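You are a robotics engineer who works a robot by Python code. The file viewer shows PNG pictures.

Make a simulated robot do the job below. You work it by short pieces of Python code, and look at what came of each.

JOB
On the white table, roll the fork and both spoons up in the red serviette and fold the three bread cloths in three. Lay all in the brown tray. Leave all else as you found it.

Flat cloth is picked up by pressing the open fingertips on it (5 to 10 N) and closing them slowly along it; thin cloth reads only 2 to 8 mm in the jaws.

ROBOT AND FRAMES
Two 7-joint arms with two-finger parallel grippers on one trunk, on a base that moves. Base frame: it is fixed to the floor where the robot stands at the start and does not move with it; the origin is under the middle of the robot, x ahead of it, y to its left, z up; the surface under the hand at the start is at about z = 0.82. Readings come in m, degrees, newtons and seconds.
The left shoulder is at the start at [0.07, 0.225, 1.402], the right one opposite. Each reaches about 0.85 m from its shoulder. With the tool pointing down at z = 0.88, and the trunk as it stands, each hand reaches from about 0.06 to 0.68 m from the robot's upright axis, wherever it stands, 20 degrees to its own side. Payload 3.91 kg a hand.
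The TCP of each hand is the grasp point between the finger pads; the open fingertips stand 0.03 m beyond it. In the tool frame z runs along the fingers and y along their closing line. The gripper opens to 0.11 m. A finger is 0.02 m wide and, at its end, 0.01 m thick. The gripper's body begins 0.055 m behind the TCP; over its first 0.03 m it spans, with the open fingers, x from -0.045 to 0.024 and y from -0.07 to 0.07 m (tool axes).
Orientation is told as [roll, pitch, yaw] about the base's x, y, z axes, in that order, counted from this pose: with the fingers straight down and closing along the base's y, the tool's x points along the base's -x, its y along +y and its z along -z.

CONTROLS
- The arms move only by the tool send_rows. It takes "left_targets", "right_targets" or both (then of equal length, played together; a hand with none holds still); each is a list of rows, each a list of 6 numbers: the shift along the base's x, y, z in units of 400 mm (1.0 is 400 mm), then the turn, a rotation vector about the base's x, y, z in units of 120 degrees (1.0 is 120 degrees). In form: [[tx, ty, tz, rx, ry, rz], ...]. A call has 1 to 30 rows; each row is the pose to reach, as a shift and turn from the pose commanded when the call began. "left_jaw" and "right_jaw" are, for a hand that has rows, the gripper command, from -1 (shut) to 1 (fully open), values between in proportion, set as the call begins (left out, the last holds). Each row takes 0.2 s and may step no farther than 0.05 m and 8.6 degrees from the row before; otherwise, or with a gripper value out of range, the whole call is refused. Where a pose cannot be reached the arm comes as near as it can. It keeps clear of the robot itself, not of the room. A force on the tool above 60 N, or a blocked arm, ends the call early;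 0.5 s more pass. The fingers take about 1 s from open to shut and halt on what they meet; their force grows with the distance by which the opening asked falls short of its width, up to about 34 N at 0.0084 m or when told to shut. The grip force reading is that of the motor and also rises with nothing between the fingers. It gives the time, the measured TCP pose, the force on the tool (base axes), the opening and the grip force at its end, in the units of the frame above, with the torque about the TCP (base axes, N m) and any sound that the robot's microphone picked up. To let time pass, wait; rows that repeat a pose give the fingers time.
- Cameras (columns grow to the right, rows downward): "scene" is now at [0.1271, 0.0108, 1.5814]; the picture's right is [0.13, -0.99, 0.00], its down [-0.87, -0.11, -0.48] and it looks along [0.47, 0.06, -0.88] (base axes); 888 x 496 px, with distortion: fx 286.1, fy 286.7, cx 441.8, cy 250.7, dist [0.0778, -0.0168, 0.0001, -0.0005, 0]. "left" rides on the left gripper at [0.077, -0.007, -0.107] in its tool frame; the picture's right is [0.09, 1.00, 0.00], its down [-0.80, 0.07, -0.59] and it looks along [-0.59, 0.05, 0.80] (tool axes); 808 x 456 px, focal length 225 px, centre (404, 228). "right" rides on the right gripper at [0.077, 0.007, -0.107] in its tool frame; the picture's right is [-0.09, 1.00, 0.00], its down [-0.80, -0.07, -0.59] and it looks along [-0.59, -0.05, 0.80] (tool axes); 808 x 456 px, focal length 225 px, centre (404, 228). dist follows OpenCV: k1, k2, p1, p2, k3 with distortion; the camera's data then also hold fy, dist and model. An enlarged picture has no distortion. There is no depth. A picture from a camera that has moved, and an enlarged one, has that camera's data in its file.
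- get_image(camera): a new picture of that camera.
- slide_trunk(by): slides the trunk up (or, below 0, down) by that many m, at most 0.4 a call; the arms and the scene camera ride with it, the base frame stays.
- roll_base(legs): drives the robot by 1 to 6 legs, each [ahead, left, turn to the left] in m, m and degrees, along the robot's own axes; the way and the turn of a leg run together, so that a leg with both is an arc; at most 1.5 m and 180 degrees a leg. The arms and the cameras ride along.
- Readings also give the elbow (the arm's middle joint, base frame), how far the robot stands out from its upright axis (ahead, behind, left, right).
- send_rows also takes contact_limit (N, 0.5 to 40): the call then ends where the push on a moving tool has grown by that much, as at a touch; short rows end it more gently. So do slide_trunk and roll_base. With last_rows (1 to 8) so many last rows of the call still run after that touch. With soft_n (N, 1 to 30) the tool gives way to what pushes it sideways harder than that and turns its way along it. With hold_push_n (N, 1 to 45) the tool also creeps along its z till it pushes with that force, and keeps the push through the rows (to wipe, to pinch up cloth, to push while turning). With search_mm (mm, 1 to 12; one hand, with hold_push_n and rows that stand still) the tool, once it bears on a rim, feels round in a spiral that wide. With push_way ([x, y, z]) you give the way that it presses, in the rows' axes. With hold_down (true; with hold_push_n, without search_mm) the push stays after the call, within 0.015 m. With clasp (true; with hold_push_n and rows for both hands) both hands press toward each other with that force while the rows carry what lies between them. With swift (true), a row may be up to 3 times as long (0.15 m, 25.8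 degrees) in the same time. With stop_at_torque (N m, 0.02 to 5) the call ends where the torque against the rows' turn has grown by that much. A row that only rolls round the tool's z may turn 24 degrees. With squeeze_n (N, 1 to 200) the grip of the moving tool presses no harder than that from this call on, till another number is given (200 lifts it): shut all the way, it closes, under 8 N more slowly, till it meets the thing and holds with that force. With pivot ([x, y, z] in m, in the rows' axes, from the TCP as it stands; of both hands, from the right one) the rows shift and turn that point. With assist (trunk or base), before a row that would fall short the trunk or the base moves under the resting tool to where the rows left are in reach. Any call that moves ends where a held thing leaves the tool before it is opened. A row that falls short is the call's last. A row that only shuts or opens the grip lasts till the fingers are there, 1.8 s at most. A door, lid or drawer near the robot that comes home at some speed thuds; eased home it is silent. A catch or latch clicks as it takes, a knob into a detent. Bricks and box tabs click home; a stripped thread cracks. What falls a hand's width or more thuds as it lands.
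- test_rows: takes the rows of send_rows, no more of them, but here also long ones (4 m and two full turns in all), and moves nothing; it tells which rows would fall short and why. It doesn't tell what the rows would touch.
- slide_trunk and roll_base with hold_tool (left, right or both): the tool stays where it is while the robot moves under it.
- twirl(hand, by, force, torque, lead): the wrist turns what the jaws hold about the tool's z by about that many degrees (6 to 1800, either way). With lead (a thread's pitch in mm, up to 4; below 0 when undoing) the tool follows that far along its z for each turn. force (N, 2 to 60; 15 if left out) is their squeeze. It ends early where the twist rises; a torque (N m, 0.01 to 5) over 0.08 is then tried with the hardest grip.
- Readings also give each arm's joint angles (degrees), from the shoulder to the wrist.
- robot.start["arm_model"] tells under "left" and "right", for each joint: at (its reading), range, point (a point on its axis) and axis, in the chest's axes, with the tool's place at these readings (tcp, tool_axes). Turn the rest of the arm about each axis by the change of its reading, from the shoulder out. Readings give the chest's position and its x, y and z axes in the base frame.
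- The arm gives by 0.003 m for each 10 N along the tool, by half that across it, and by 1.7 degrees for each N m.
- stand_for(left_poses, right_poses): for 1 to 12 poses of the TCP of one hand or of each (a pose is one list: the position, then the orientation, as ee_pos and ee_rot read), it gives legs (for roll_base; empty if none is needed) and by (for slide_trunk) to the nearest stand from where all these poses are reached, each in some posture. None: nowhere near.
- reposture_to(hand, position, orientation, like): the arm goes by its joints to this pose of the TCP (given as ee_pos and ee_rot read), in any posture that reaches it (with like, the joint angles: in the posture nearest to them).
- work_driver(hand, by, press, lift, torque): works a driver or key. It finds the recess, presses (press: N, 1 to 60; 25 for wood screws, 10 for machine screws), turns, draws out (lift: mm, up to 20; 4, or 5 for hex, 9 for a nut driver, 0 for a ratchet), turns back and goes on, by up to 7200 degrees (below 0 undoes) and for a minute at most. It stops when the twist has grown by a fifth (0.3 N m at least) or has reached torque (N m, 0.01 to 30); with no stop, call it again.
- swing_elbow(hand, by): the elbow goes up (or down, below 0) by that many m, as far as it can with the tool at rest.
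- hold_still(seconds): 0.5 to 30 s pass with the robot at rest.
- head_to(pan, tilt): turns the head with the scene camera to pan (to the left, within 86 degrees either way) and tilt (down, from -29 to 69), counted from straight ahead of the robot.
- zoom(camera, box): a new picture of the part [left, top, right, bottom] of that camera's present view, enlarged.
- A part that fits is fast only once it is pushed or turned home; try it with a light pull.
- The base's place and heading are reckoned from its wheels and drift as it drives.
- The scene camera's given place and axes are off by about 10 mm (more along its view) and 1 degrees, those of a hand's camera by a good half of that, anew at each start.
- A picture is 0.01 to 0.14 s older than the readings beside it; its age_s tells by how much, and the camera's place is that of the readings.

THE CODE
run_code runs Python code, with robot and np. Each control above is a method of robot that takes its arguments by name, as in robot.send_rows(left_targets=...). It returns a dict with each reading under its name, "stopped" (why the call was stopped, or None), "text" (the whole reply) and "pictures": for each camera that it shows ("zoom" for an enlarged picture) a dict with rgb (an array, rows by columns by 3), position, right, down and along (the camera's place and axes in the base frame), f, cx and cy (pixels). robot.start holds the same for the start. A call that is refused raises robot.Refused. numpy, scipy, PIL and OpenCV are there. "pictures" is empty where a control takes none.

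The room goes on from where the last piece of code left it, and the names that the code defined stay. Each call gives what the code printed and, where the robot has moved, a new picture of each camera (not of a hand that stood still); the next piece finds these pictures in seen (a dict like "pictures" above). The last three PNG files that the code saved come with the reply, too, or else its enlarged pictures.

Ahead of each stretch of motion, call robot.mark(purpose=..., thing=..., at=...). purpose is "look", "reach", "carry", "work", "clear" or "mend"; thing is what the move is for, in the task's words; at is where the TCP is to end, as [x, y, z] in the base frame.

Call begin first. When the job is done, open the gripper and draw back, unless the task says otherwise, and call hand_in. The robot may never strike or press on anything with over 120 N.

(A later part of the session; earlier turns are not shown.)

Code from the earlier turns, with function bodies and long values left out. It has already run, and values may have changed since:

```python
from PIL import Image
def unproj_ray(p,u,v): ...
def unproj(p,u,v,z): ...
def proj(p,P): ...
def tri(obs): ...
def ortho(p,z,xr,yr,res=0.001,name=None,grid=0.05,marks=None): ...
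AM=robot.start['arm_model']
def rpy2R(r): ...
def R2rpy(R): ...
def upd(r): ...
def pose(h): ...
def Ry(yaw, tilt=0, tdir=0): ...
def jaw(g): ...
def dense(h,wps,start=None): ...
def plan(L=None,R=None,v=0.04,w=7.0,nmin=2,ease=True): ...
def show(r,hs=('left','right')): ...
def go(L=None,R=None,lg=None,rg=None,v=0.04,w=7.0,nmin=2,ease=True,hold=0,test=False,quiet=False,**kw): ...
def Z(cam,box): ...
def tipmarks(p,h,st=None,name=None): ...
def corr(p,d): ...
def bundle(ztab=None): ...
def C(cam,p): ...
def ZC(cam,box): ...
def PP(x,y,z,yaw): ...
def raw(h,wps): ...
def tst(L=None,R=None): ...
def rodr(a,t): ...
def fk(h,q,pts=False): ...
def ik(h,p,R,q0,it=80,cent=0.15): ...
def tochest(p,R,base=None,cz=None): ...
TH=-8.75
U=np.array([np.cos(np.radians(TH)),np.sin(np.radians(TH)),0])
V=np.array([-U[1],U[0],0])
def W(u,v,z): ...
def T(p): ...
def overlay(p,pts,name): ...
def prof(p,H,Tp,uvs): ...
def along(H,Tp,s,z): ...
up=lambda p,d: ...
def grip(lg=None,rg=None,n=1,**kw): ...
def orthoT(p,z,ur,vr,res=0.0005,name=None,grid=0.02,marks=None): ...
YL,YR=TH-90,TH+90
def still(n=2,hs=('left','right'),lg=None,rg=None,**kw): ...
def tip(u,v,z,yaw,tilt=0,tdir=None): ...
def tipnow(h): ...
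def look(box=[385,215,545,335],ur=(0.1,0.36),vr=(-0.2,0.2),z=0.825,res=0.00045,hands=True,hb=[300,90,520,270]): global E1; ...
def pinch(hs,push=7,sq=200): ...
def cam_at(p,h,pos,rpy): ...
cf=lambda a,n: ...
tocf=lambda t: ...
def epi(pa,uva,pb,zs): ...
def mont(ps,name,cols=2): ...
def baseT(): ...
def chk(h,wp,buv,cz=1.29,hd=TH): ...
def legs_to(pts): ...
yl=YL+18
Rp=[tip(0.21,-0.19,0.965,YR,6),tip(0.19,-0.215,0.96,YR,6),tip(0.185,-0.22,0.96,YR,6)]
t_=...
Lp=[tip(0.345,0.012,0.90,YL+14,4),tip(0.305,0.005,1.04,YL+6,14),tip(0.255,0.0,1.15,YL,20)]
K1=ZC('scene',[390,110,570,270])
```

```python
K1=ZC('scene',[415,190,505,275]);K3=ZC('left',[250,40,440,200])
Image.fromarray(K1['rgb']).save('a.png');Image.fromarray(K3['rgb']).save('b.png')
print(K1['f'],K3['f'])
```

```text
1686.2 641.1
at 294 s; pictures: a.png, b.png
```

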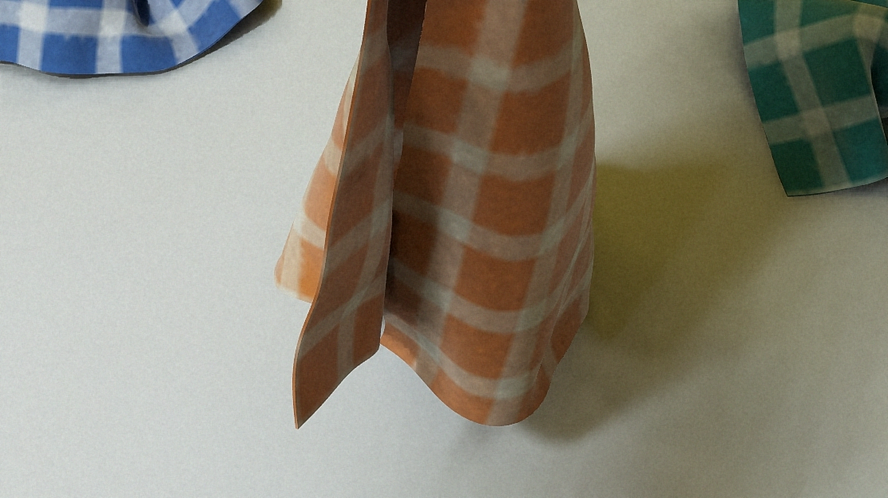

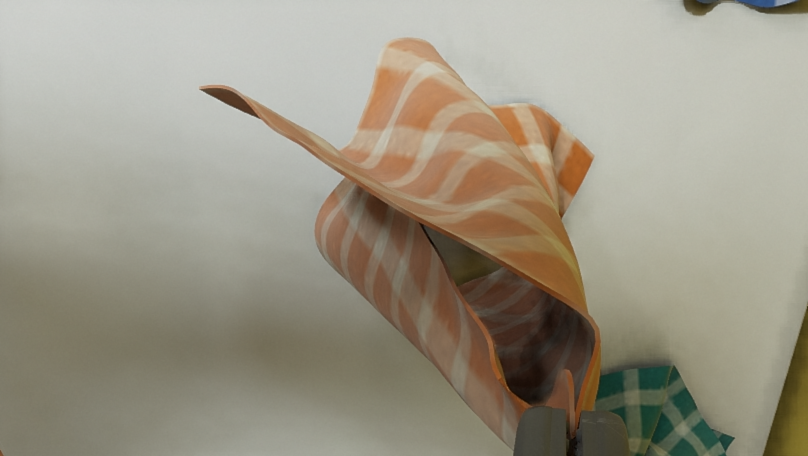

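```python
X,e=tri([(K1,297,429),(K3,200,88)]);print('corner',T(X).round(4),e)
def curve_tri(pa,pts,pb,poly):
    # for each pixel in pa find the point on polyline in pb with least epipolar error
    poly=np.array(poly,float);dense=np.vstack([np.linspace(poly[i],poly[i+1],40) for i in range(len(poly)-1)])
    out=[]
    for uv in pts:
        best=min(((np.abs(np.concatenate(tri([(pa,*uv),(pb,*d)])[1])).sum(),tuple(d)) for d in dense))
        X,e=tri([(pa,*uv),(pb,*best[1])]);out.append(T(X));print(uv,np.round(best[1]),T(X).round(4),round(best[0],1))
    return np.array(out)
hem=curve_tri(K1,[(294,385),(300,335),(322,270),(335,190),(355,80)],K3,[(200,88),(220,86),(245,97),(275,121),(330,162),(400,207),(480,252),(560,298)])
print('bottom')
epi(K1,(340,380),K3,[0.86,0.87,0.88,0.89,0.90,0.91])
epi(K1,(376,352),K3,[0.86,0.87,0.88,0.89,0.90,0.91])
print(tipnow('left'))
```

```text
corner [0.1685 0.0508 0.9208] [array([-0.4,  0.1]), array([0.2, 0.4])]
(294, 385) [223.  87.] [0.1783 0.0528 0.9361] 0.3
(300, 335) [247.  98.] [0.1871 0.0515 0.9572] 0.3
(322, 270) [285. 128.] [0.1992 0.0452 0.9821] 0.1
(335, 190) [320. 155.] [0.2092 0.0419 1.0161] 0.4
(355, 80) [382. 195.] [0.224  0.0375 1.055 ] 0.9
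bottom
   z 0.86 [0.221 0.043] [330. 108.]
   z 0.87 [0.216 0.042] [321. 111.]
   z 0.88 [0.211 0.041] [311. 114.]
   z 0.89 [0.206 0.04 ] [300. 117.]
   z 0.9 [0.201 0.04 ] [289. 121.]
   z 0.91 [0.196 0.039] [278. 125.]
   z 0.86 [0.236 0.03 ] [363. 139.]
   z 0.87 [0.23  0.029] [354. 142.]
   z 0.88 [0.225 0.029] [345. 146.]
   z 0.89 [0.22  0.028] [335. 149.]
   z 0.9 [0.214 0.028] [325. 153.]
   z 0.91 [0.209 0.027] [314. 157.]
[0.2546 0.0005 1.1477]
at 294 s; pictures: none, as the robot has not moved
```

```python
def TW(d): return d[0]*U+d[1]*V+np.array([0,0,d[2]])
def frameT(z,y):
    z=TW(np.array(z,float));z/=np.linalg.norm(z);y=TW(np.array(y,float));y-=z*(y@z);y/=np.linalg.norm(y);return np.stack([np.cross(y,z),y,z],1)
def tipR(P,R): return (W(*P)-0.03*R[:,2],R)
cor=np.array([0.1685,0.0508,0.9208]);a_=np.array([0.46,0.02,0.89]);b_=np.array([0.85,-0.22,-0.45])
for tilt in (20,30,40,50):
    for hd in (-13,10,30):
        zz=[np.sin(np.radians(tilt))*np.cos(np.radians(hd)),np.sin(np.radians(tilt))*np.sin(np.radians(hd)),-np.cos(np.radians(tilt))]
        R=frameT(zz,[0.193,0.961,-0.121] if hd==-13 else [0.05,1,0])
        P=cor+0.022*b_+0.008*a_
        w=tipR(P,R);w0=tipR(P-0.06*np.array(zz),R)
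        print(tilt,hd,end=': ');t_=tst(None,[w0,w])
```

```text
20 -13: right hand would fall short: row 1, 2 (row 1: the arm would meet the other arm; short by 0.085 m and 31.0 degrees; another posture of the arm reaches the last pose; with assist the robot looks for a place from which the rows are in reach)
20 10: right hand would fall short: row 1, 2 (row 1: the arm would meet the other arm; short by 0.061 m and 22.0 degrees; another posture of the arm reaches the last pose; with assist the robot looks for a place from which the rows are in reach)
20 30: right hand would fall short: row 1, 2 (row 1: the arm would meet the other arm; short by 0.059 m and 22.0 degrees; another posture of the arm reaches the last pose; with assist the robot looks for a place from which the rows are in reach)
30 -13: right hand would fall short: row 1, 2 (row 1: joint 5, 7 at its end (1 is at the shoulder); short by 0.097 m and 35.0 degrees; another posture of the arm reaches the last pose; with assist the robot looks for a place from which the rows are in reach)
30 10: right hand would fall short: row 1, 2 (row 1: joint 5, 7 at its end (1 is at the shoulder); short by 0.064 m and 23.0 degrees; another posture of the arm reaches the last pose; with assist the robot looks for a place from which the rows are in reach)
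30 30: right hand would fall short: row 1, 2 (row 1: joint 5, 7 at its end (1 is at the shoulder); short by 0.028 m and 10.0 degrees; another posture of the arm reaches the last pose; with assist the robot looks for a place from which the rows are in reach)
40 -13: right hand would fall short: row 1, 2 (row 1: joint 5, 7 at its end (1 is at the shoulder); short by 0.111 m and 40.0 degrees; another posture of the arm reaches the last pose; with assist the robot looks for a place from which the rows are in reach)
40 10: right hand would fall short: row 1, 2 (row 1: joint 5, 7 at its end (1 is at the shoulder); short by 0.068 m and 25.0 degrees; another posture of the arm reaches the last pose; with assist the robot looks for a place from which the rows are in reach)
40 30: every row is in reach
50 -13: right hand would fall short: row 1, 2 (row 1: joint 5, 7 at its end (1 is at the shoulder); short by 0.123 m and 44.0 degrees; another posture of the arm reaches the last pose; with assist the robot looks for a place from which the rows are in reach)
50 10: right hand would fall short: row 1, 2 (row 1: joint 5, 7 at its end (1 is at the shoulder); short by 0.07 m and 26.0 degrees; another posture of the arm reaches the last pose; with assist the robot looks for a place from which the rows are in reach)
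50 30: every row is in reach
at 294 s; pictures: scene
```

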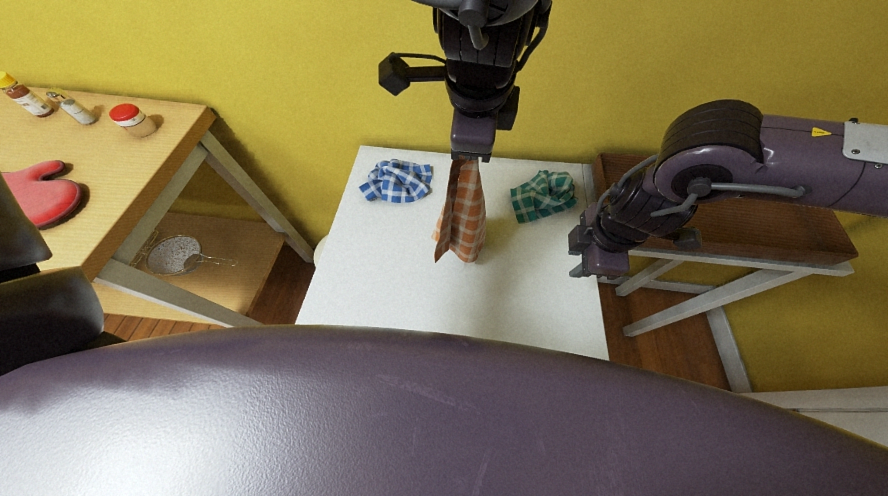

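```python
def apprR(tilt,hd):
    return Ry(TH+hd,tilt,TH+hd)
Lp=[tip(0.265,0.03,1.155,YL+32,17),tip(0.275,0.06,1.16,YL+65,14)]
Rp=[tipR((0.16,-0.16,0.975),apprR(28,70)),tipR((0.148,-0.06,0.98),apprR(52,52))]
t_=tst(Lp,Rp)
if 'every row' in t_['text']:
    robot.mark(purpose='reach',thing='orange bread cloth, second corner',at=list(Rp[-1][0]))
    r=go(Lp,Rp,rg=0.05,v=0.03,w=6,hold=3)
    K1=ZC('scene',[380,150,540,290]);K2=ZC('right',[280,60,540,280]);K3=ZC('left',[250,30,500,220])
    Image.fromarray(K1['rgb']).save('a.png');Image.fromarray(K2['rgb']).save('b.png');Image.fromarray(K3['rgb']).save('c.png')
```

```text
every row is in reach
t=297.4 stopped=None
  left [0.5717, 0.1706, 1.1891] [6.3, -12.5, -34.8] F[1.0, 0.7, 0.6] gap 0.0019 grip 34.4 q[134, 24, -112, 108, -73, 23, 146]
  right [0.418, 0.054, 0.9987] [0.1, -51.6, 43.2] F[2.0, -0.8, 0.7] gap 0.0502 grip 0.1 q[77, 73, -120, 144, -3, -30, 66]
  >> left joints allow a turn about the tool's z of: [330.0, -30.0] | right joints allow a turn about the tool's z of: [100.0, -240.0] (10s real)
at 299 s; pictures: scene, right, left, a.png, b.png, c.png
```

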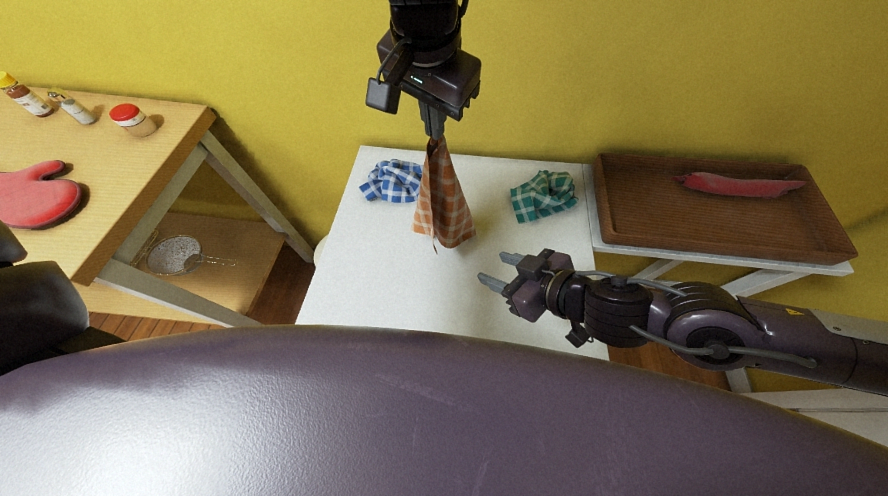

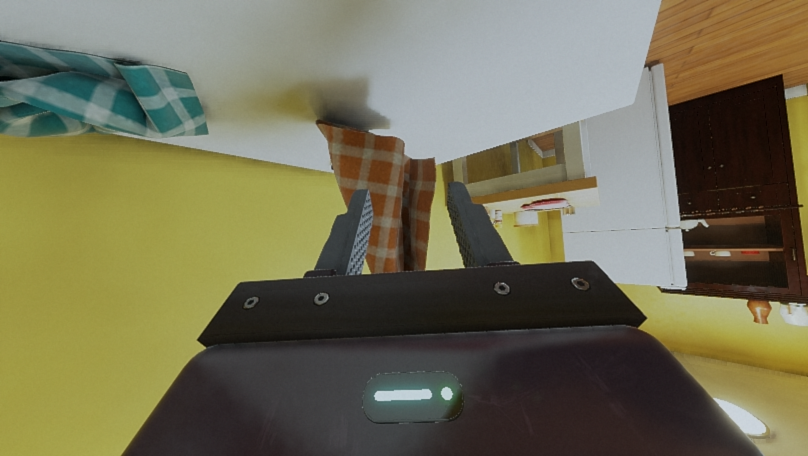

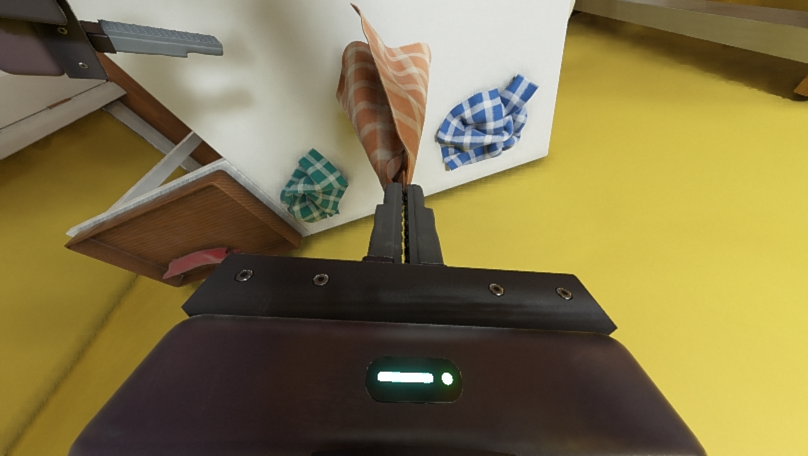

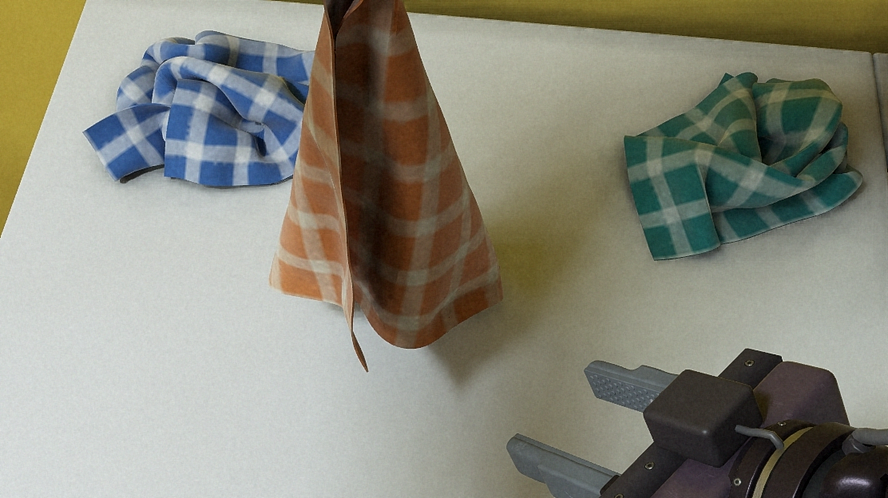

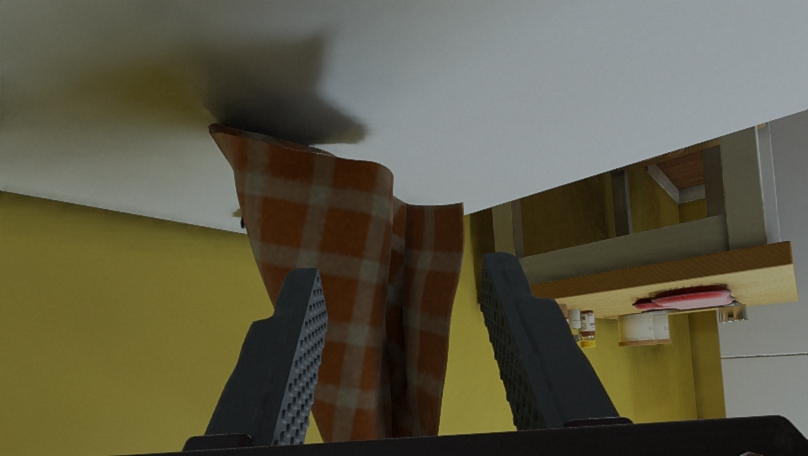

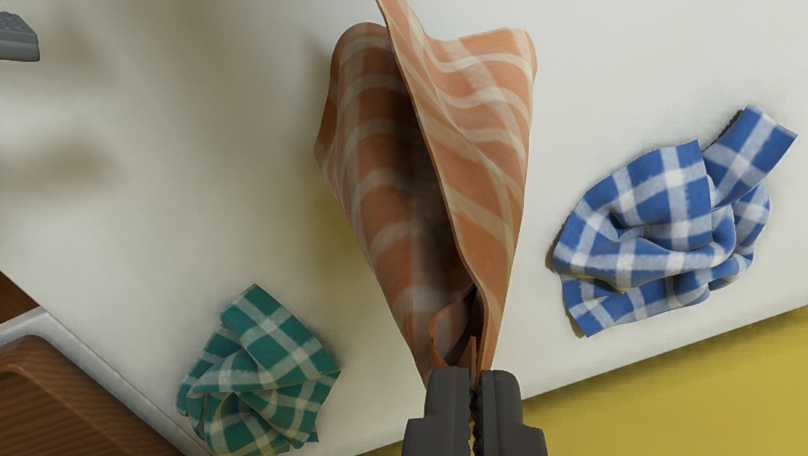

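```python
K1=ZC('scene',[400,190,500,265]);K2=ZC('right',[360,110,480,230]);K3=ZC('left',[300,0,440,100])
Image.fromarray(K1['rgb']).save('a.png');Image.fromarray(K2['rgb']).save('b.png');Image.fromarray(K3['rgb']).save('c.png')
```

```text
at 300 s; pictures: a.png, b.png, c.png
```

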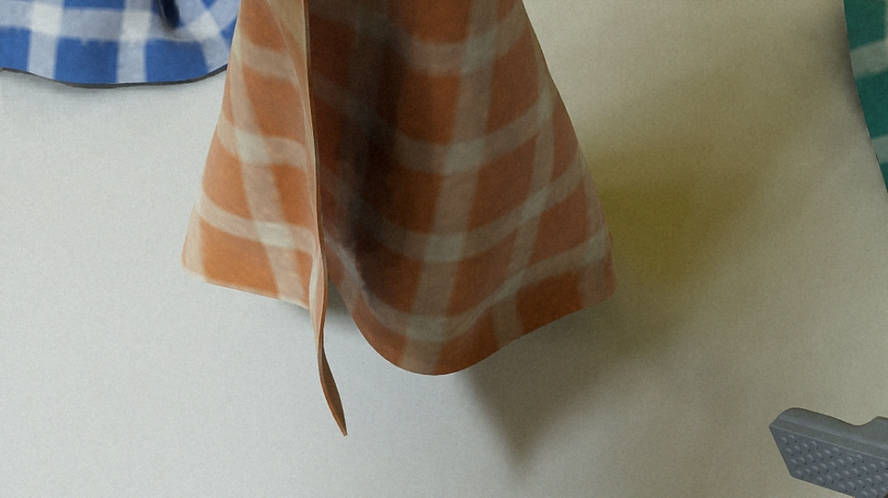

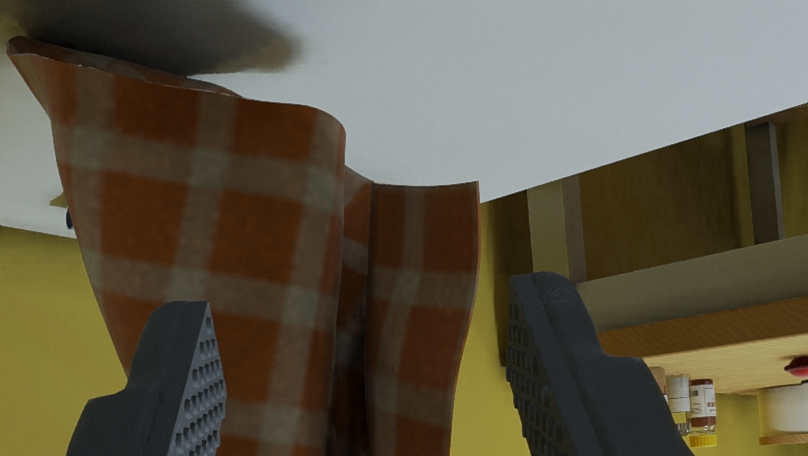

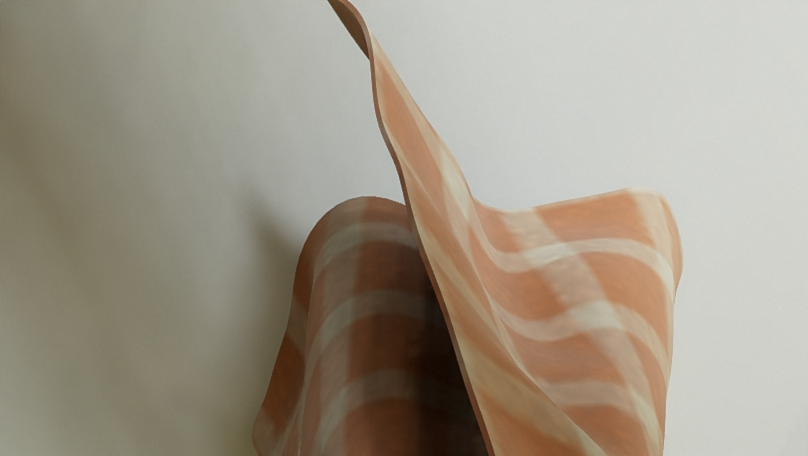

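```python
X,e=tri([(K1,346,435),(K2,478,181)]);print('corner',T(X).round(4),e)
hem=curve_tri(K2,[(480,240),(472,310),(458,380),(452,440)],K1,[(346,435),(328,405),(319,365),(326,310),(325,260),(318,200),(312,110),(305,0)])
bot=curve_tri(K2,[(430,186),(378,183)],K1,[(346,435),(340,400),(325,360),(315,325),(305,305),(280,298)])
epi(K2,(345,135),K1,[0.88,0.89,0.90,0.91,0.92])
```

```text
corner [0.1893 0.0535 0.9152] [array([ 0.2, -0.7]), array([ 0.9, -0.5])]
(480, 240) [325. 394.] [0.1946 0.0606 0.9315] 0.5
(472, 310) [322. 344.] [0.2004 0.0619 0.953 ] 0.5
(458, 380) [326. 289.] [0.2069 0.0608 0.9752] 0.7
(452, 440) [323. 240.] [0.2118 0.0618 0.9947] 0.7
(430, 186) [331. 376.] [0.2136 0.0624 0.9084] 0.4
(378, 183) [297. 303.] [0.249  0.0802 0.8936] 0.4
   z 0.88 [0.249 0.062] [350. 330.]
   z 0.89 [0.233 0.042] [398. 361.]
   z 0.9 [0.217 0.023] [448. 393.]
   z 0.91 [0.201 0.004] [502. 428.]
   z 0.92 [ 0.185 -0.016] [558. 464.]
at 300 s; pictures: none, as the robot has not moved
```

```python
P=np.array([0.212,0.063,0.922])
for hd,tl in [(28,58),(32,58),(36,58)]:
    R=apprR(tl,hd);zz=np.array([R[:,2]@U,R[:,2]@V,R[2,2]])
    Rp=[tipR(P-0.05*zz,R),tipR(P,R)]
    print(hd,end=' ');t_=tst(None,Rp)
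    if 'every row' in t_['text']: break
if 'every row' in t_['text']:
    robot.mark(purpose='reach',thing='orange bread cloth, second corner',at=list(Rp[-1][0]))
    r=go(None,Rp,rg=0.034,v=0.022)
    K1=ZC('scene',[390,190,510,280]);K2=ZC('right',[300,90,520,270])
    Image.fromarray(K1['rgb']).save('a.png');Image.fromarray(K2['rgb']).save('b.png')
```

```text
28 every row is in reach
t=301.8 stopped=None
  right [0.4928, 0.1744, 0.9377] [-0.3, -58.2, 19.4] F[2.6, -0.6, 2.3] gap 0.0342 grip 0.0 q[52, 26, -115, 116, 49, -61, 45]
  >> right joints allow a turn about the tool's z of: [200.0, -260.0] (7s real)
at 302 s; pictures: scene, right, a.png, b.png
```

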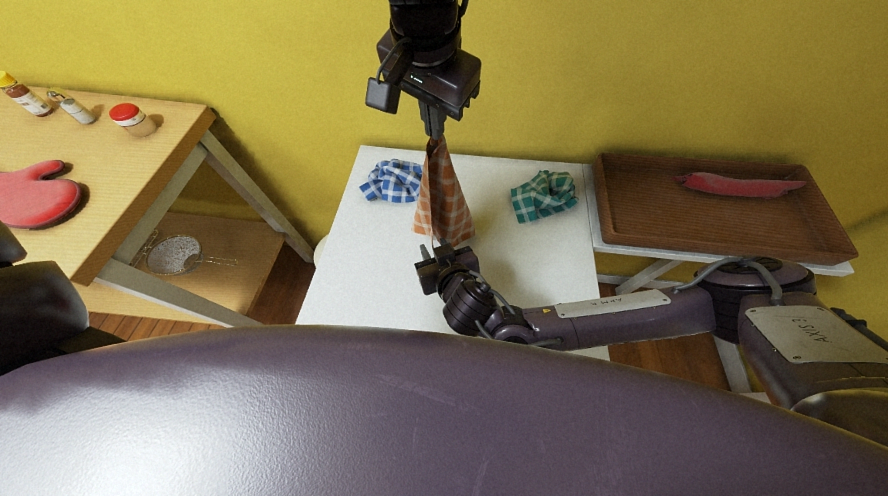

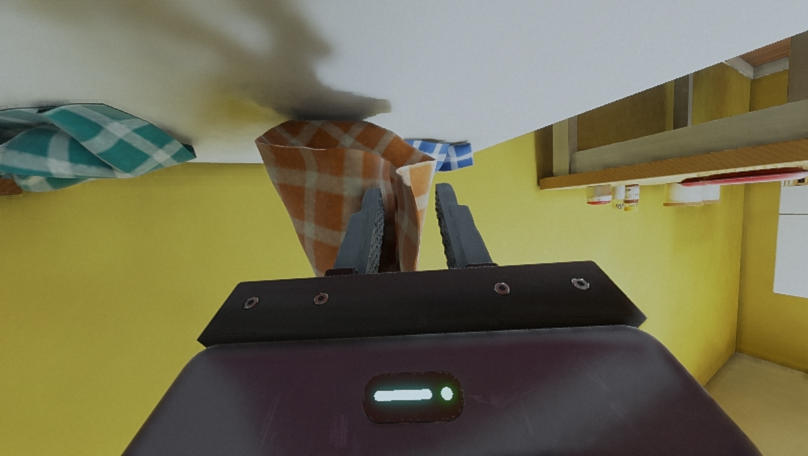

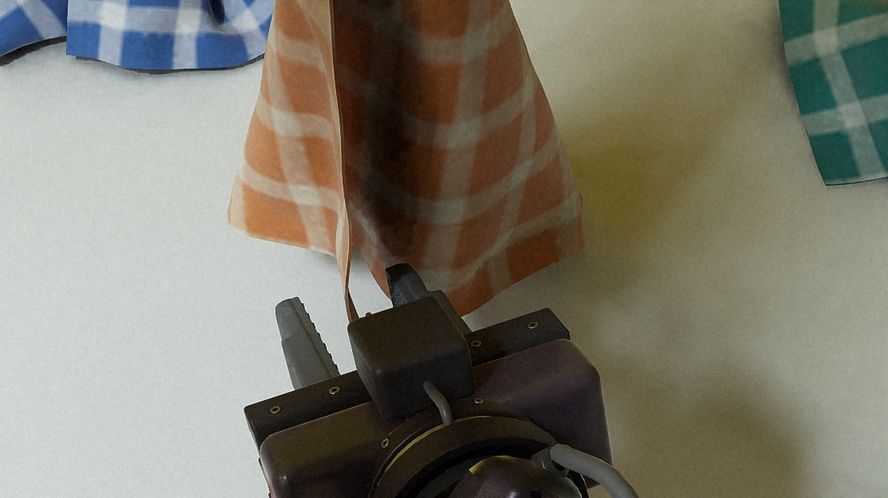

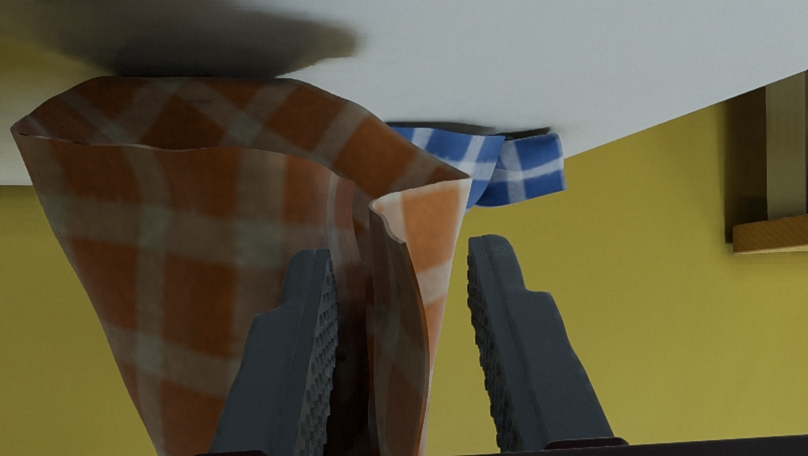

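```python
r=grip(rg=0,squeeze_n=200)
Image.fromarray(Z('right',[300,90,520,270])['rgb']).save('b.png')
def tl2(u,v,z,yaw,tf,ts):
    # tilt forward tf, tilt toward +v ts
    t=np.hypot(tf,ts);return tip(u,v,z,yaw,t,TH+np.degrees(np.arctan2(ts,tf)))
Lp=[tl2(0.28,0.08,1.145,YL+72,14,0),tl2(0.30,0.11,1.135,YL+80,16,-5),tl2(0.335,0.135,1.125,YL+85,20,-10)]
Rp=[tipR((0.22,-0.02,0.97),apprR(45,45)),tl2(0.27,-0.075,1.06,TH+70,22,15),tl2(0.335,-0.085,1.125,YR,20,0)]
L2=[tl2(0.30,0.135,1.06,YL+85,15,-12),tl2(0.17,0.135,0.93,YL+85,5,-20),tl2(0.075,0.14,0.85,YL+85,0,-25)]
R2=[tl2(0.30,-0.085,1.06,YR,15,0),tl2(0.17,-0.085,0.93,YR,10,0),tl2(0.075,-0.09,0.84,YR,10,0)]
t_=tst(Lp+L2,Rp+R2)
```

```text
t=303.2 stopped=None
  right [0.4934, 0.1743, 0.9373] [-0.2, -58.1, 19.4] F[2.8, -1.5, 1.3] gap 0.0019 grip 34.0 q[52, 26, -115, 116, 48, -61, 46]
every row is in reach
at 304 s; pictures: scene, right, b.png
```

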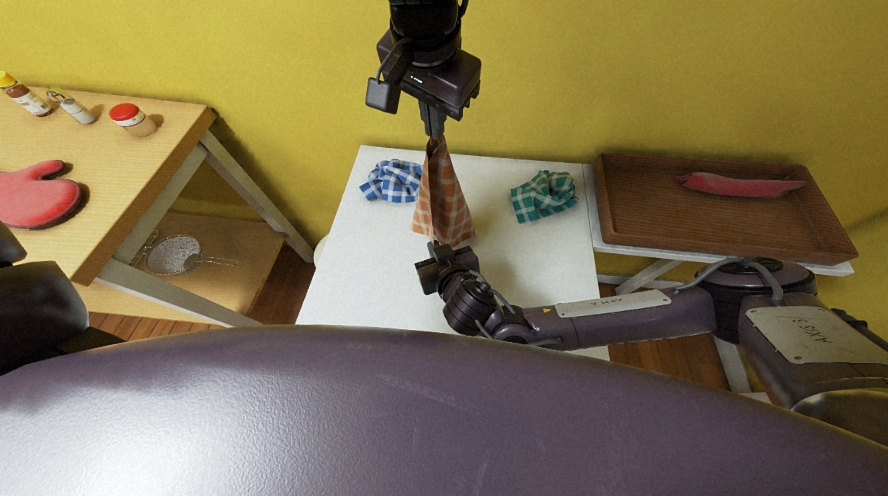

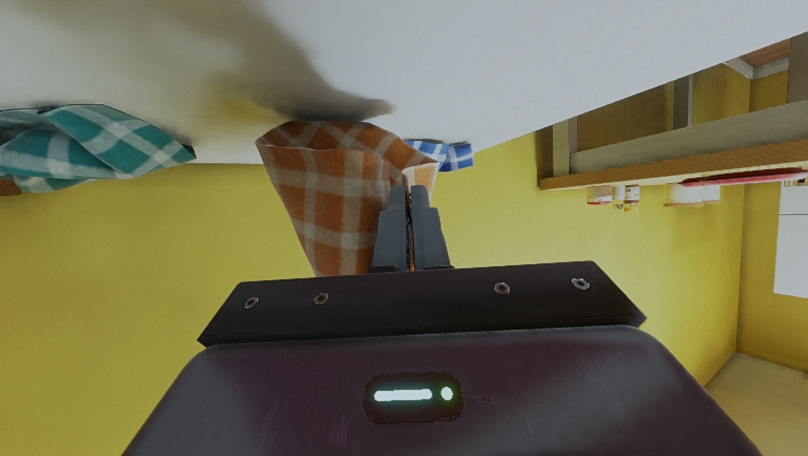

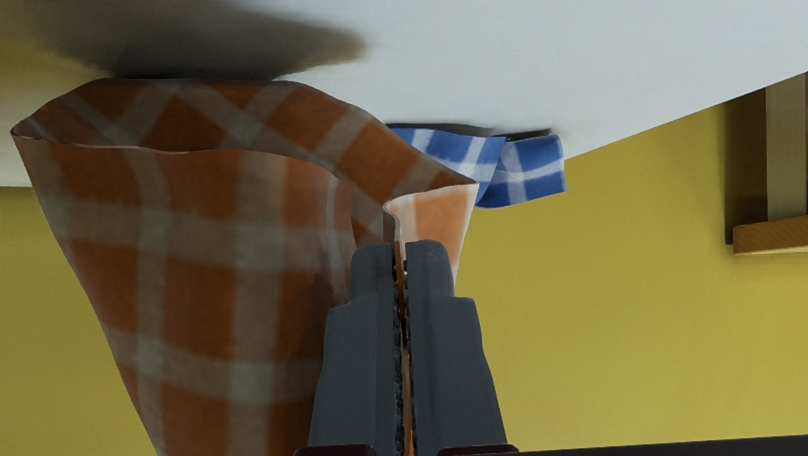

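```python
robot.mark(purpose='work',thing='orange bread cloth',at=list(W(0.33,0.025,1.15)))
Lp[-1]=tl2(0.33,0.135,1.135,YL+85,20,-10);Rp[-1]=tl2(0.33,-0.085,1.135,YR,20,0)
r=go(Lp,Rp,v=0.03,w=6,hold=1)
K1=ZC('scene',[330,90,600,260]);Image.fromarray(K1['rgb']).save('a.png')
```

```text
t=307.9 stopped=None
  left [0.6346, 0.2416, 1.1625] [-8.7, -20.6, -12.2] F[-0.3, 0.8, -1.9] gap 0.0019 grip 33.7 q[130, 44, -117, 110, -64, 13, 152]
  right [0.6011, 0.0189, 1.1635] [-20.1, -0.1, 81.1] F[0.1, 2.0, 0.4] gap 0.0019 grip 34.0 q[116, 26, -99, 100, -83, 4, 74]
  >> left joints allow a turn about the tool's z of: [330.0, -20.0] | right joints allow a turn about the tool's z of: [90.0, -260.0] (18s real)
at 309 s; pictures: scene, right, left, a.png
```

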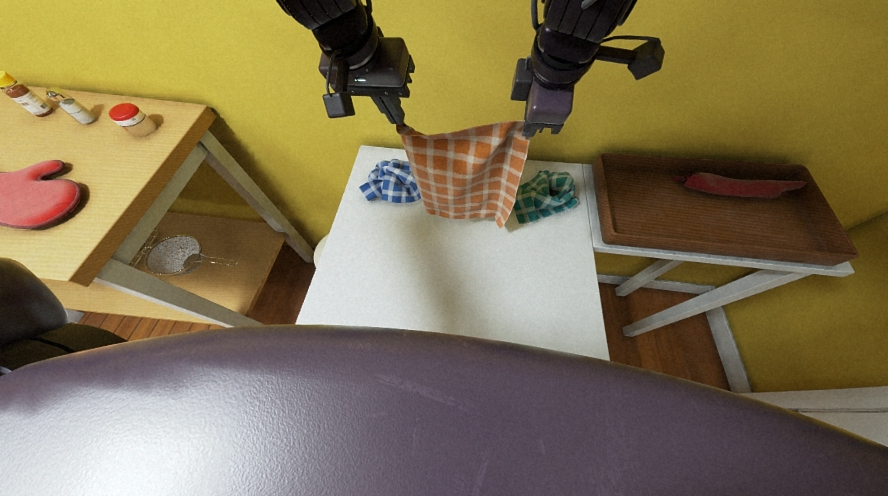

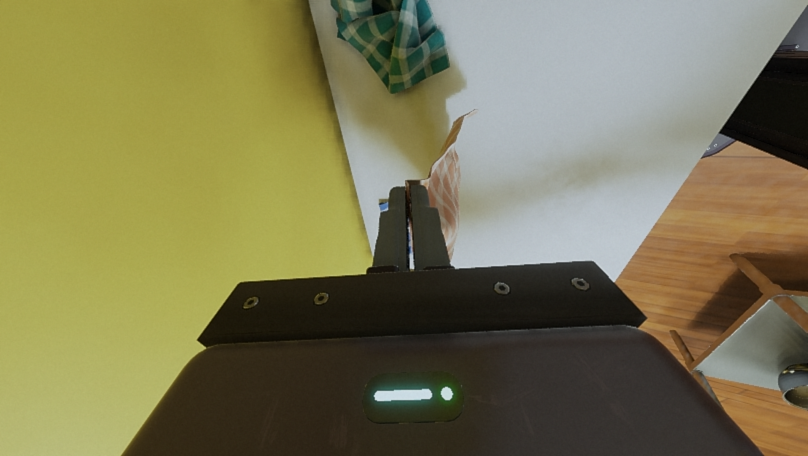

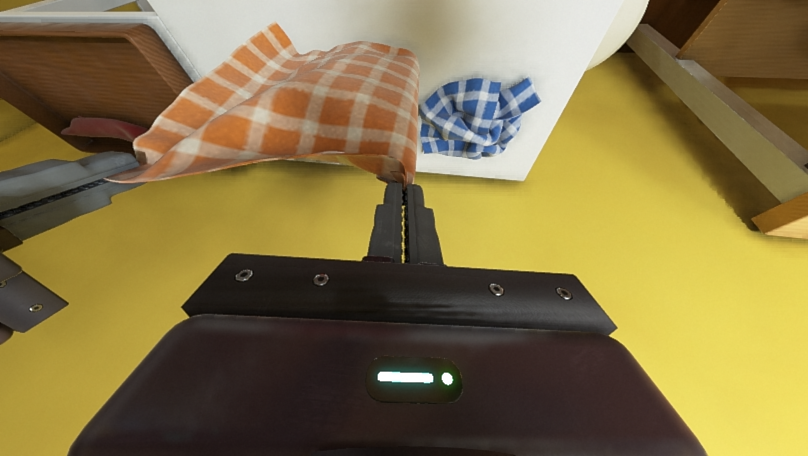

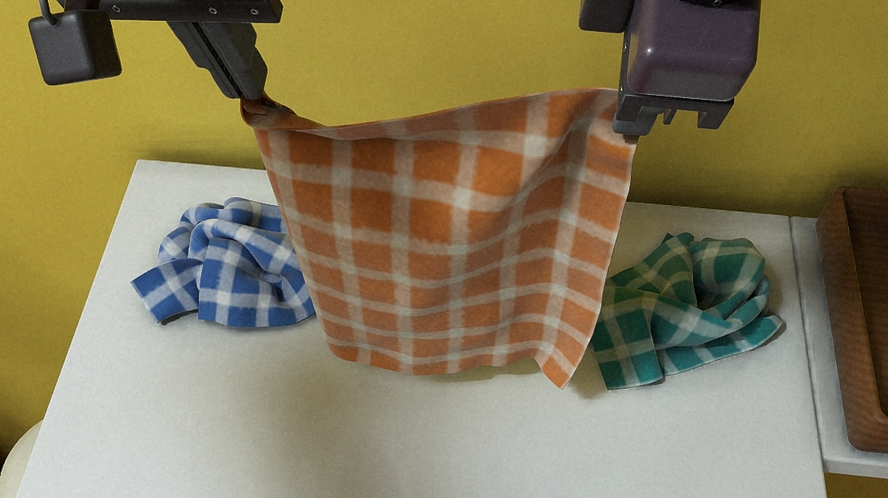

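```python
K3=ZC('left',[320,110,460,220]);K1=ZC('scene',[375,105,455,165]);K2=ZC('right',[330,80,520,280])
Image.fromarray(K3['rgb']).save('a.png');Image.fromarray(K1['rgb']).save('b.png');Image.fromarray(K2['rgb']).save('c.png')
```

```text
at 310 s; pictures: a.png, b.png, c.png
```

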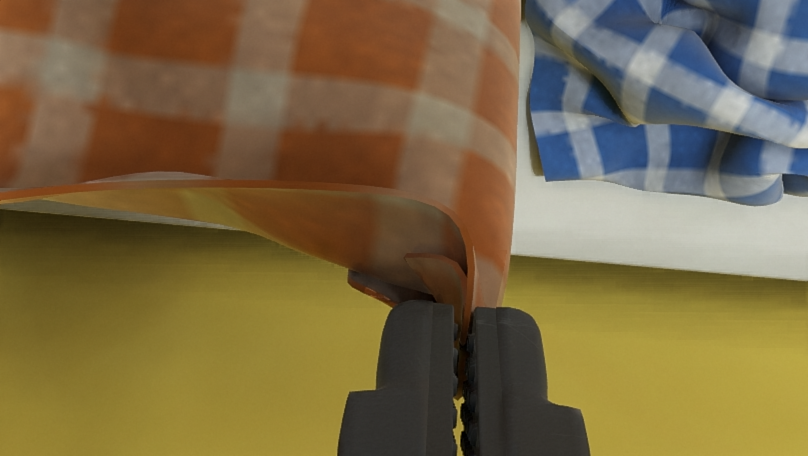

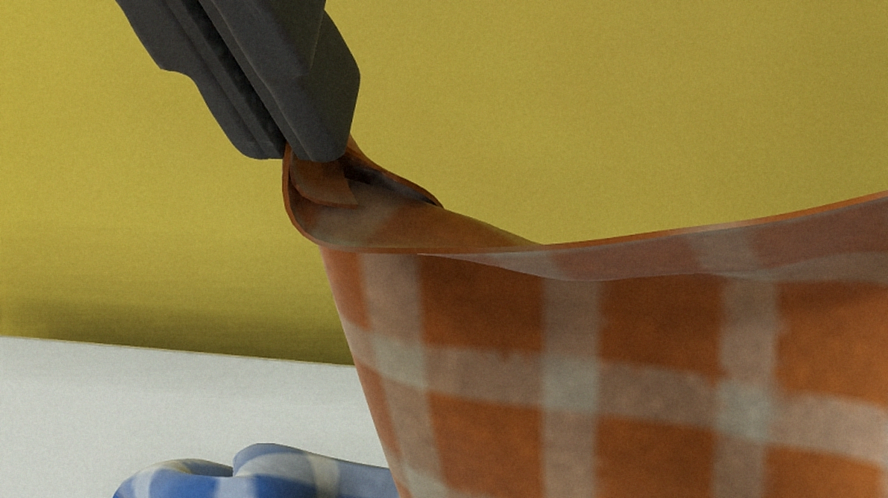

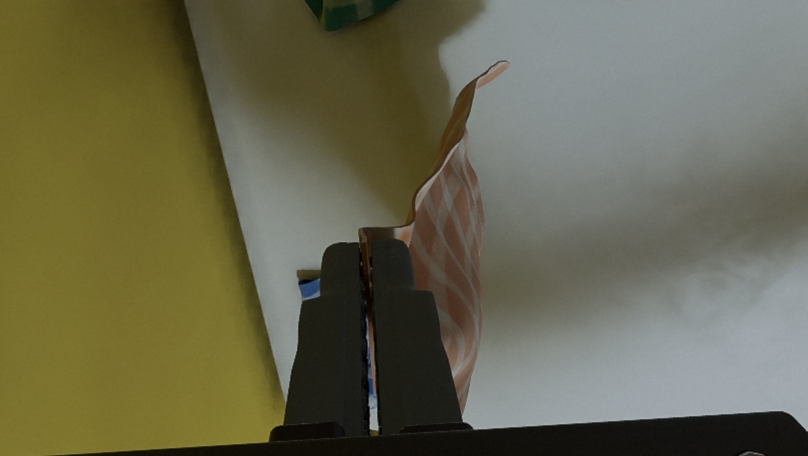

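```python
print(AM['left']['range'])
def frameX(z,x):
    z=TW(np.array(z,float));z/=np.linalg.norm(z);x=TW(np.array(x,float));x-=z*(x@z);x/=np.linalg.norm(x);return np.stack([x,np.cross(z,x),z],1)
def TD(d): return np.array([d@U,d@V,d[2]])
p_,R_=pose('left');print('now b',TD(-R_[:,0]).round(2),'z',TD(R_[:,2]).round(2))
for zz in [(0,-1,-0.3),(0,-1,-1),(0.5,-1,-0.3),(-0.3,-1,-0.3),(1,-1,-0.3),(-0.4,-1,-1),(-0.5,-0.4,-1)]:
    for roll in (0,30,60,90):
        xx=(-np.cos(np.radians(roll)),0,np.sin(np.radians(roll)))
        R=frameX(zz,xx)
        print(zz,roll,'b',TD(-R[:,0]).round(2),chk('left',tipR((0.30,0.135,1.135),R),baseT()[0]))
```

```text
[[-66.0, 170.0], [-23.0, 147.0], [-147.0, 147.0], [2.0, 144.0], [-84.0, 84.0], [-115.0, 115.0], [-172.0, 172.0]]
now b [ 0.93 -0.06  0.35] z [ 0.34 -0.17 -0.93]
(0, -1, -0.3) 0 b [ 1. -0.  0.] l e=0.000 a=0.0 margin 34(j5) q=[62, 67, -62, 95, -50, 53, 136]
(0, -1, -0.3) 30 b [ 0.88  0.14 -0.46] l e=0.000 a=0.0 margin 16(j7) q=[50, 61, -42, 92, -65, 47, 156]
(0, -1, -0.3) 60 b [ 0.52  0.25 -0.82] l e=0.008 a=6.7 margin 0(j5) q=[41, 48, -19, 87, -84, 35, 172]
(0, -1, -0.3) 90 b [ 0.    0.29 -0.96] l e=0.050 a=42.3 margin 0(j5) q=[39, 41, -9, 86, -84, 24, 172]
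(0, -1, -1) 0 b [ 1. -0. -0.] l e=0.000 a=0.0 margin 19(j5) q=[97, 61, -87, 98, -65, 38, 140]
(0, -1, -1) 30 b [ 0.93  0.27 -0.27] l e=0.000 a=0.0 margin 12(j7) q=[92, 61, -80, 97, -69, 37, 160]
(0, -1, -1) 60 b [ 0.63  0.55 -0.55] l e=0.012 a=12.1 margin 0(j5) q=[70, 54, -49, 94, -84, 25, 172]
(0, -1, -1) 90 b [ 0.    0.71 -0.71] l e=0.055 a=55.5 margin 0(j5) q=[64, 48, -36, 94, -84, 15, 172]
(0.5, -1, -0.3) 0 b [0.9  0.41 0.12] l e=0.000 a=0.0 margin 17(j7) q=[64, 85, -78, 120, -10, 26, 155]
(0.5, -1, -0.3) 30 b [ 0.75  0.5  -0.43] l e=0.000 a=15.6 margin 0(j7) q=[43, 84, -56, 120, -13, 26, 172]
(0.5, -1, -0.3) 60 b [ 0.35  0.42 -0.84] l e=0.000 a=50.2 margin 0(j7) q=[56, 85, -69, 120, -11, 26, 172]
(0.5, -1, -0.3) 90 b [-0.12  0.23 -0.97] l e=0.000 a=79.6 margin 0(j7) q=[49, 85, -62, 120, -12, 26, 172]
(-0.3, -1, -0.3) 0 b [ 0.96 -0.26 -0.08] l e=0.000 a=0.0 margin 23(j5) q=[90, 53, -95, 76, -61, 74, 119]
(-0.3, -1, -0.3) 30 b [ 0.84 -0.09 -0.53] l e=0.000 a=0.0 margin 15(j5) q=[87, 52, -91, 74, -69, 72, 142]
(-0.3, -1, -0.3) 60 b [ 0.53  0.09 -0.84] l e=0.000 a=0.0 margin 7(j5) q=[85, 50, -85, 71, -77, 70, 164]
(-0.3, -1, -0.3) 90 b [ 0.08  0.26 -0.96] l e=0.021 a=18.3 margin 0(j5) q=[78, 47, -73, 66, -84, 63, 172]
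(1, -1, -0.3) 0 b [0.72 0.66 0.2 ] l e=0.000 a=0.0 margin 12(j4) q=[62, 90, -85, 132, 4, 2, 153]
(1, -1, -0.3) 30 b [ 0.53  0.68 -0.5 ] l e=0.000 a=23.0 margin 0(j7) q=[68, 90, -91, 132, 4, 2, 172]
(1, -1, -0.3) 60 b [ 0.16  0.43 -0.89] l e=0.000 a=57.8 margin 0(j7) q=[78, 90, -101, 132, 4, 2, 172]
(1, -1, -0.3) 90 b [-0.15  0.15 -0.98] l e=0.000 a=82.4 margin 0(j7) q=[77, 90, -99, 132, 4, 2, 172]
(-0.4, -1, -1) 0 b [ 0.96 -0.19 -0.19] l e=0.000 a=0.0 margin 14(j5) q=[111, 45, -111, 80, -70, 61, 127]
(-0.4, -1, -1) 30 b [ 0.9   0.07 -0.43] l e=0.000 a=0.0 margin 10(j5) q=[109, 45, -108, 79, -74, 60, 146]
(-0.4, -1, -1) 60 b [ 0.7   0.35 -0.63] l e=0.000 a=0.0 margin 6(j5) q=[106, 45, -103, 78, -78, 57, 166]
(-0.4, -1, -1) 90 b [ 0.25  0.63 -0.73] l e=0.033 a=26.1 margin 0(j5) q=[94, 44, -82, 73, -84, 45, 172]
(-0.5, -0.4, -1) 0 b [ 0.91 -0.16 -0.39] l e=0.000 a=0.0 margin 5(j3) q=[125, 17, -142, 70, -72, 78, 126]
(-0.5, -0.4, -1) 30 b [ 0.89  0.02 -0.45] l e=0.000 a=0.0 margin 6(j3) q=[125, 17, -141, 69, -74, 77, 135]
(-0.5, -0.4, -1) 60 b [ 0.84  0.2  -0.5 ] l e=0.000 a=0.0 margin 7(j3) q=[124, 16, -140, 68, -77, 77, 144]
(-0.5, -0.4, -1) 90 b [ 0.66  0.53 -0.54] l e=0.000 a=0.0 margin 2(j5) q=[123, 16, -138, 66, -82, 76, 161]
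at 310 s; pictures: none, as the robot has not moved
```

```python
def LR(zz,roll): return frameX(zz,(-np.cos(np.radians(roll)),0,np.sin(np.radians(roll))))
for zz,roll in [((-0.3,-1,-0.3),60),((-0.25,-1,-0.35),52),((-0.2,-1,-0.4),45)]:
    Lp=[tipR((0.328,0.142,1.135),LR((0,-1,-1),15)),tipR((0.325,0.15,1.135),LR(zz,roll))]
    Rp=[tl2(0.33,-0.085,1.135,YR,15,0),tl2(0.33,-0.085,1.13,YR,10,0)]
    t_=tst(Lp,Rp)
    if 'every row' in t_['text']: break
print(zz,roll)
if 'every row' in t_['text']:
    robot.mark(purpose='work',thing='orange bread cloth',at=list(Lp[-1][0]))
    r=go(Lp,Rp,v=0.03,w=7,hold=2)
    K1=ZC('scene',[330,90,600,260]);Image.fromarray(K1['rgb']).save('a.png')
```

```text
every row is in reach
(-0.3, -1, -0.3) 60
t=314.7 stopped=None
  left [0.6543, 0.2765, 1.1431] [-59.0, 57.4, 1.1] F[0.3, 1.5, 0.6] gap 0.0019 grip 34.3 q[96, 45, -105, 64, -69, 82, 164]
  right [0.6062, 0.0197, 1.1596] [-10.0, 0.0, 81.4] F[1.0, 0.6, 1.9] gap 0.0019 grip 33.9 q[128, 19, -117, 93, -71, 25, 72]
  >> left joints allow a turn about the tool's z of: [360.0, -20.0] | right joints allow a turn about the tool's z of: [100.0, -260.0] (13s real)
at 315 s; pictures: scene, right, left, a.png
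```

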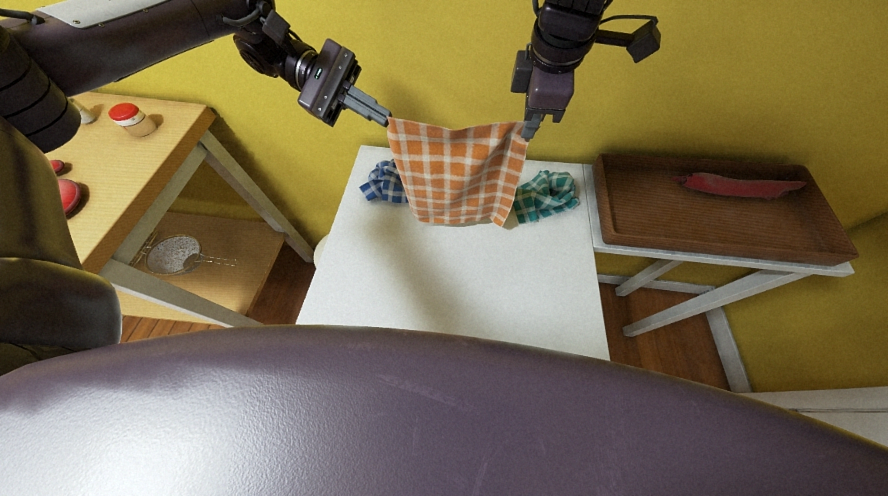

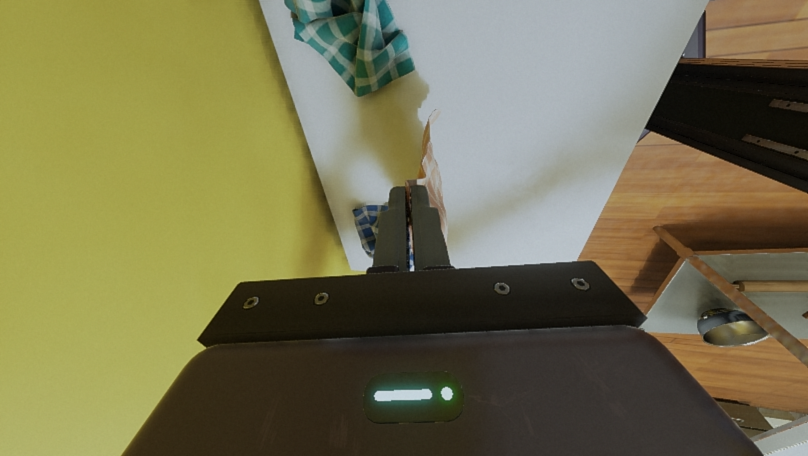

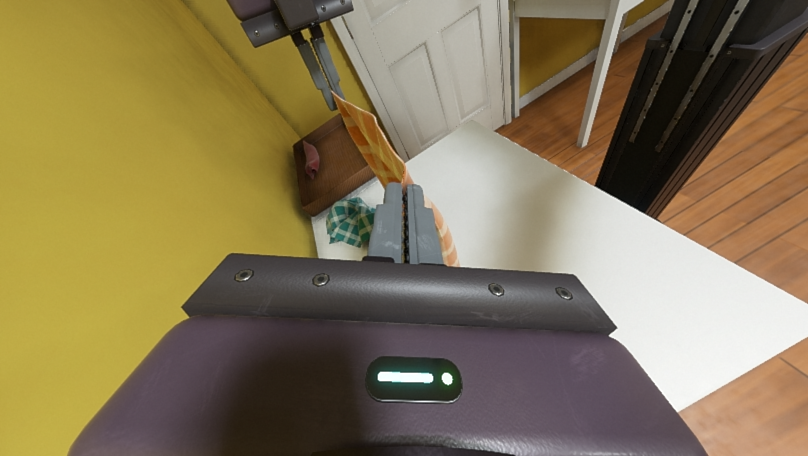

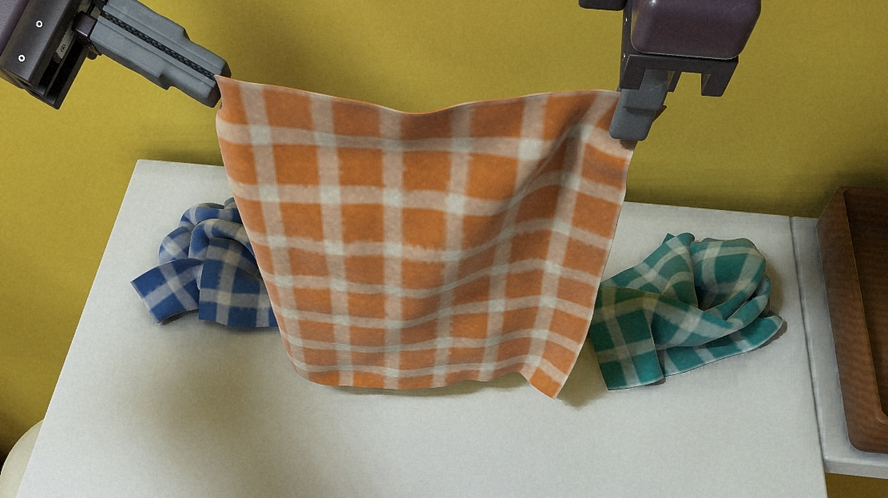

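```python
K1=ZC('scene',[395,180,525,250]);K2=ZC('right',[370,70,490,200])
Image.fromarray(K1['rgb']).save('a.png');Image.fromarray(K2['rgb']).save('b.png')
for nm,P,zz,ro in [('far',(0.365,0.15,1.13),(-0.2,-1,-0.35),48),('mid',(0.22,0.15,1.0),(-0.15,-1,-0.5),25),('near',(0.08,0.15,0.875),(0,-1,-0.8),0),('near2',(0.08,0.15,0.875),(0.2,-1,-0.8),0),('top',(0.15,0.15,0.905),(-0.2,-1,-0.8),35),('end',(0.22,0.15,0.86),(-0.4,-1,-0.9),60),('end2',(0.22,0.15,0.86),(-0.6,-1,-0.9),75)]:
    R=LR(zz,ro);print(nm,'b',TD(-R[:,0]).round(2),chk('left',tipR(P,R),baseT()[0]))
```

```text
far b [ 0.7   0.11 -0.71] l e=0.000 a=0.0 margin 11(j5) q=[93, 40, -101, 54, -73, 78, 150]
mid b [ 0.92  0.06 -0.39] l e=0.000 a=0.0 margin 26(j5) q=[52, 68, -66, 97, -58, 46, 139]
near b [ 1. -0. -0.] l e=0.000 a=0.0 margin 24(j4) q=[31, 84, -78, 120, -29, 21, 115]
near2 b [0.99 0.12 0.1 ] l e=0.000 a=0.0 margin 20(j4) q=[25, 88, -79, 124, -15, 16, 114]
top b [ 0.88  0.18 -0.44] l e=0.000 a=0.0 margin 29(j7) q=[41, 71, -68, 106, -54, 30, 143]
end b [ 0.68  0.32 -0.66] l e=0.000 a=0.0 margin 15(j5) q=[58, 49, -82, 75, -69, 35, 149]
end2 b [ 0.52  0.38 -0.77] l e=0.000 a=0.0 margin 10(j5) q=[66, 41, -95, 64, -74, 45, 153]
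at 315 s; pictures: a.png, b.png
```

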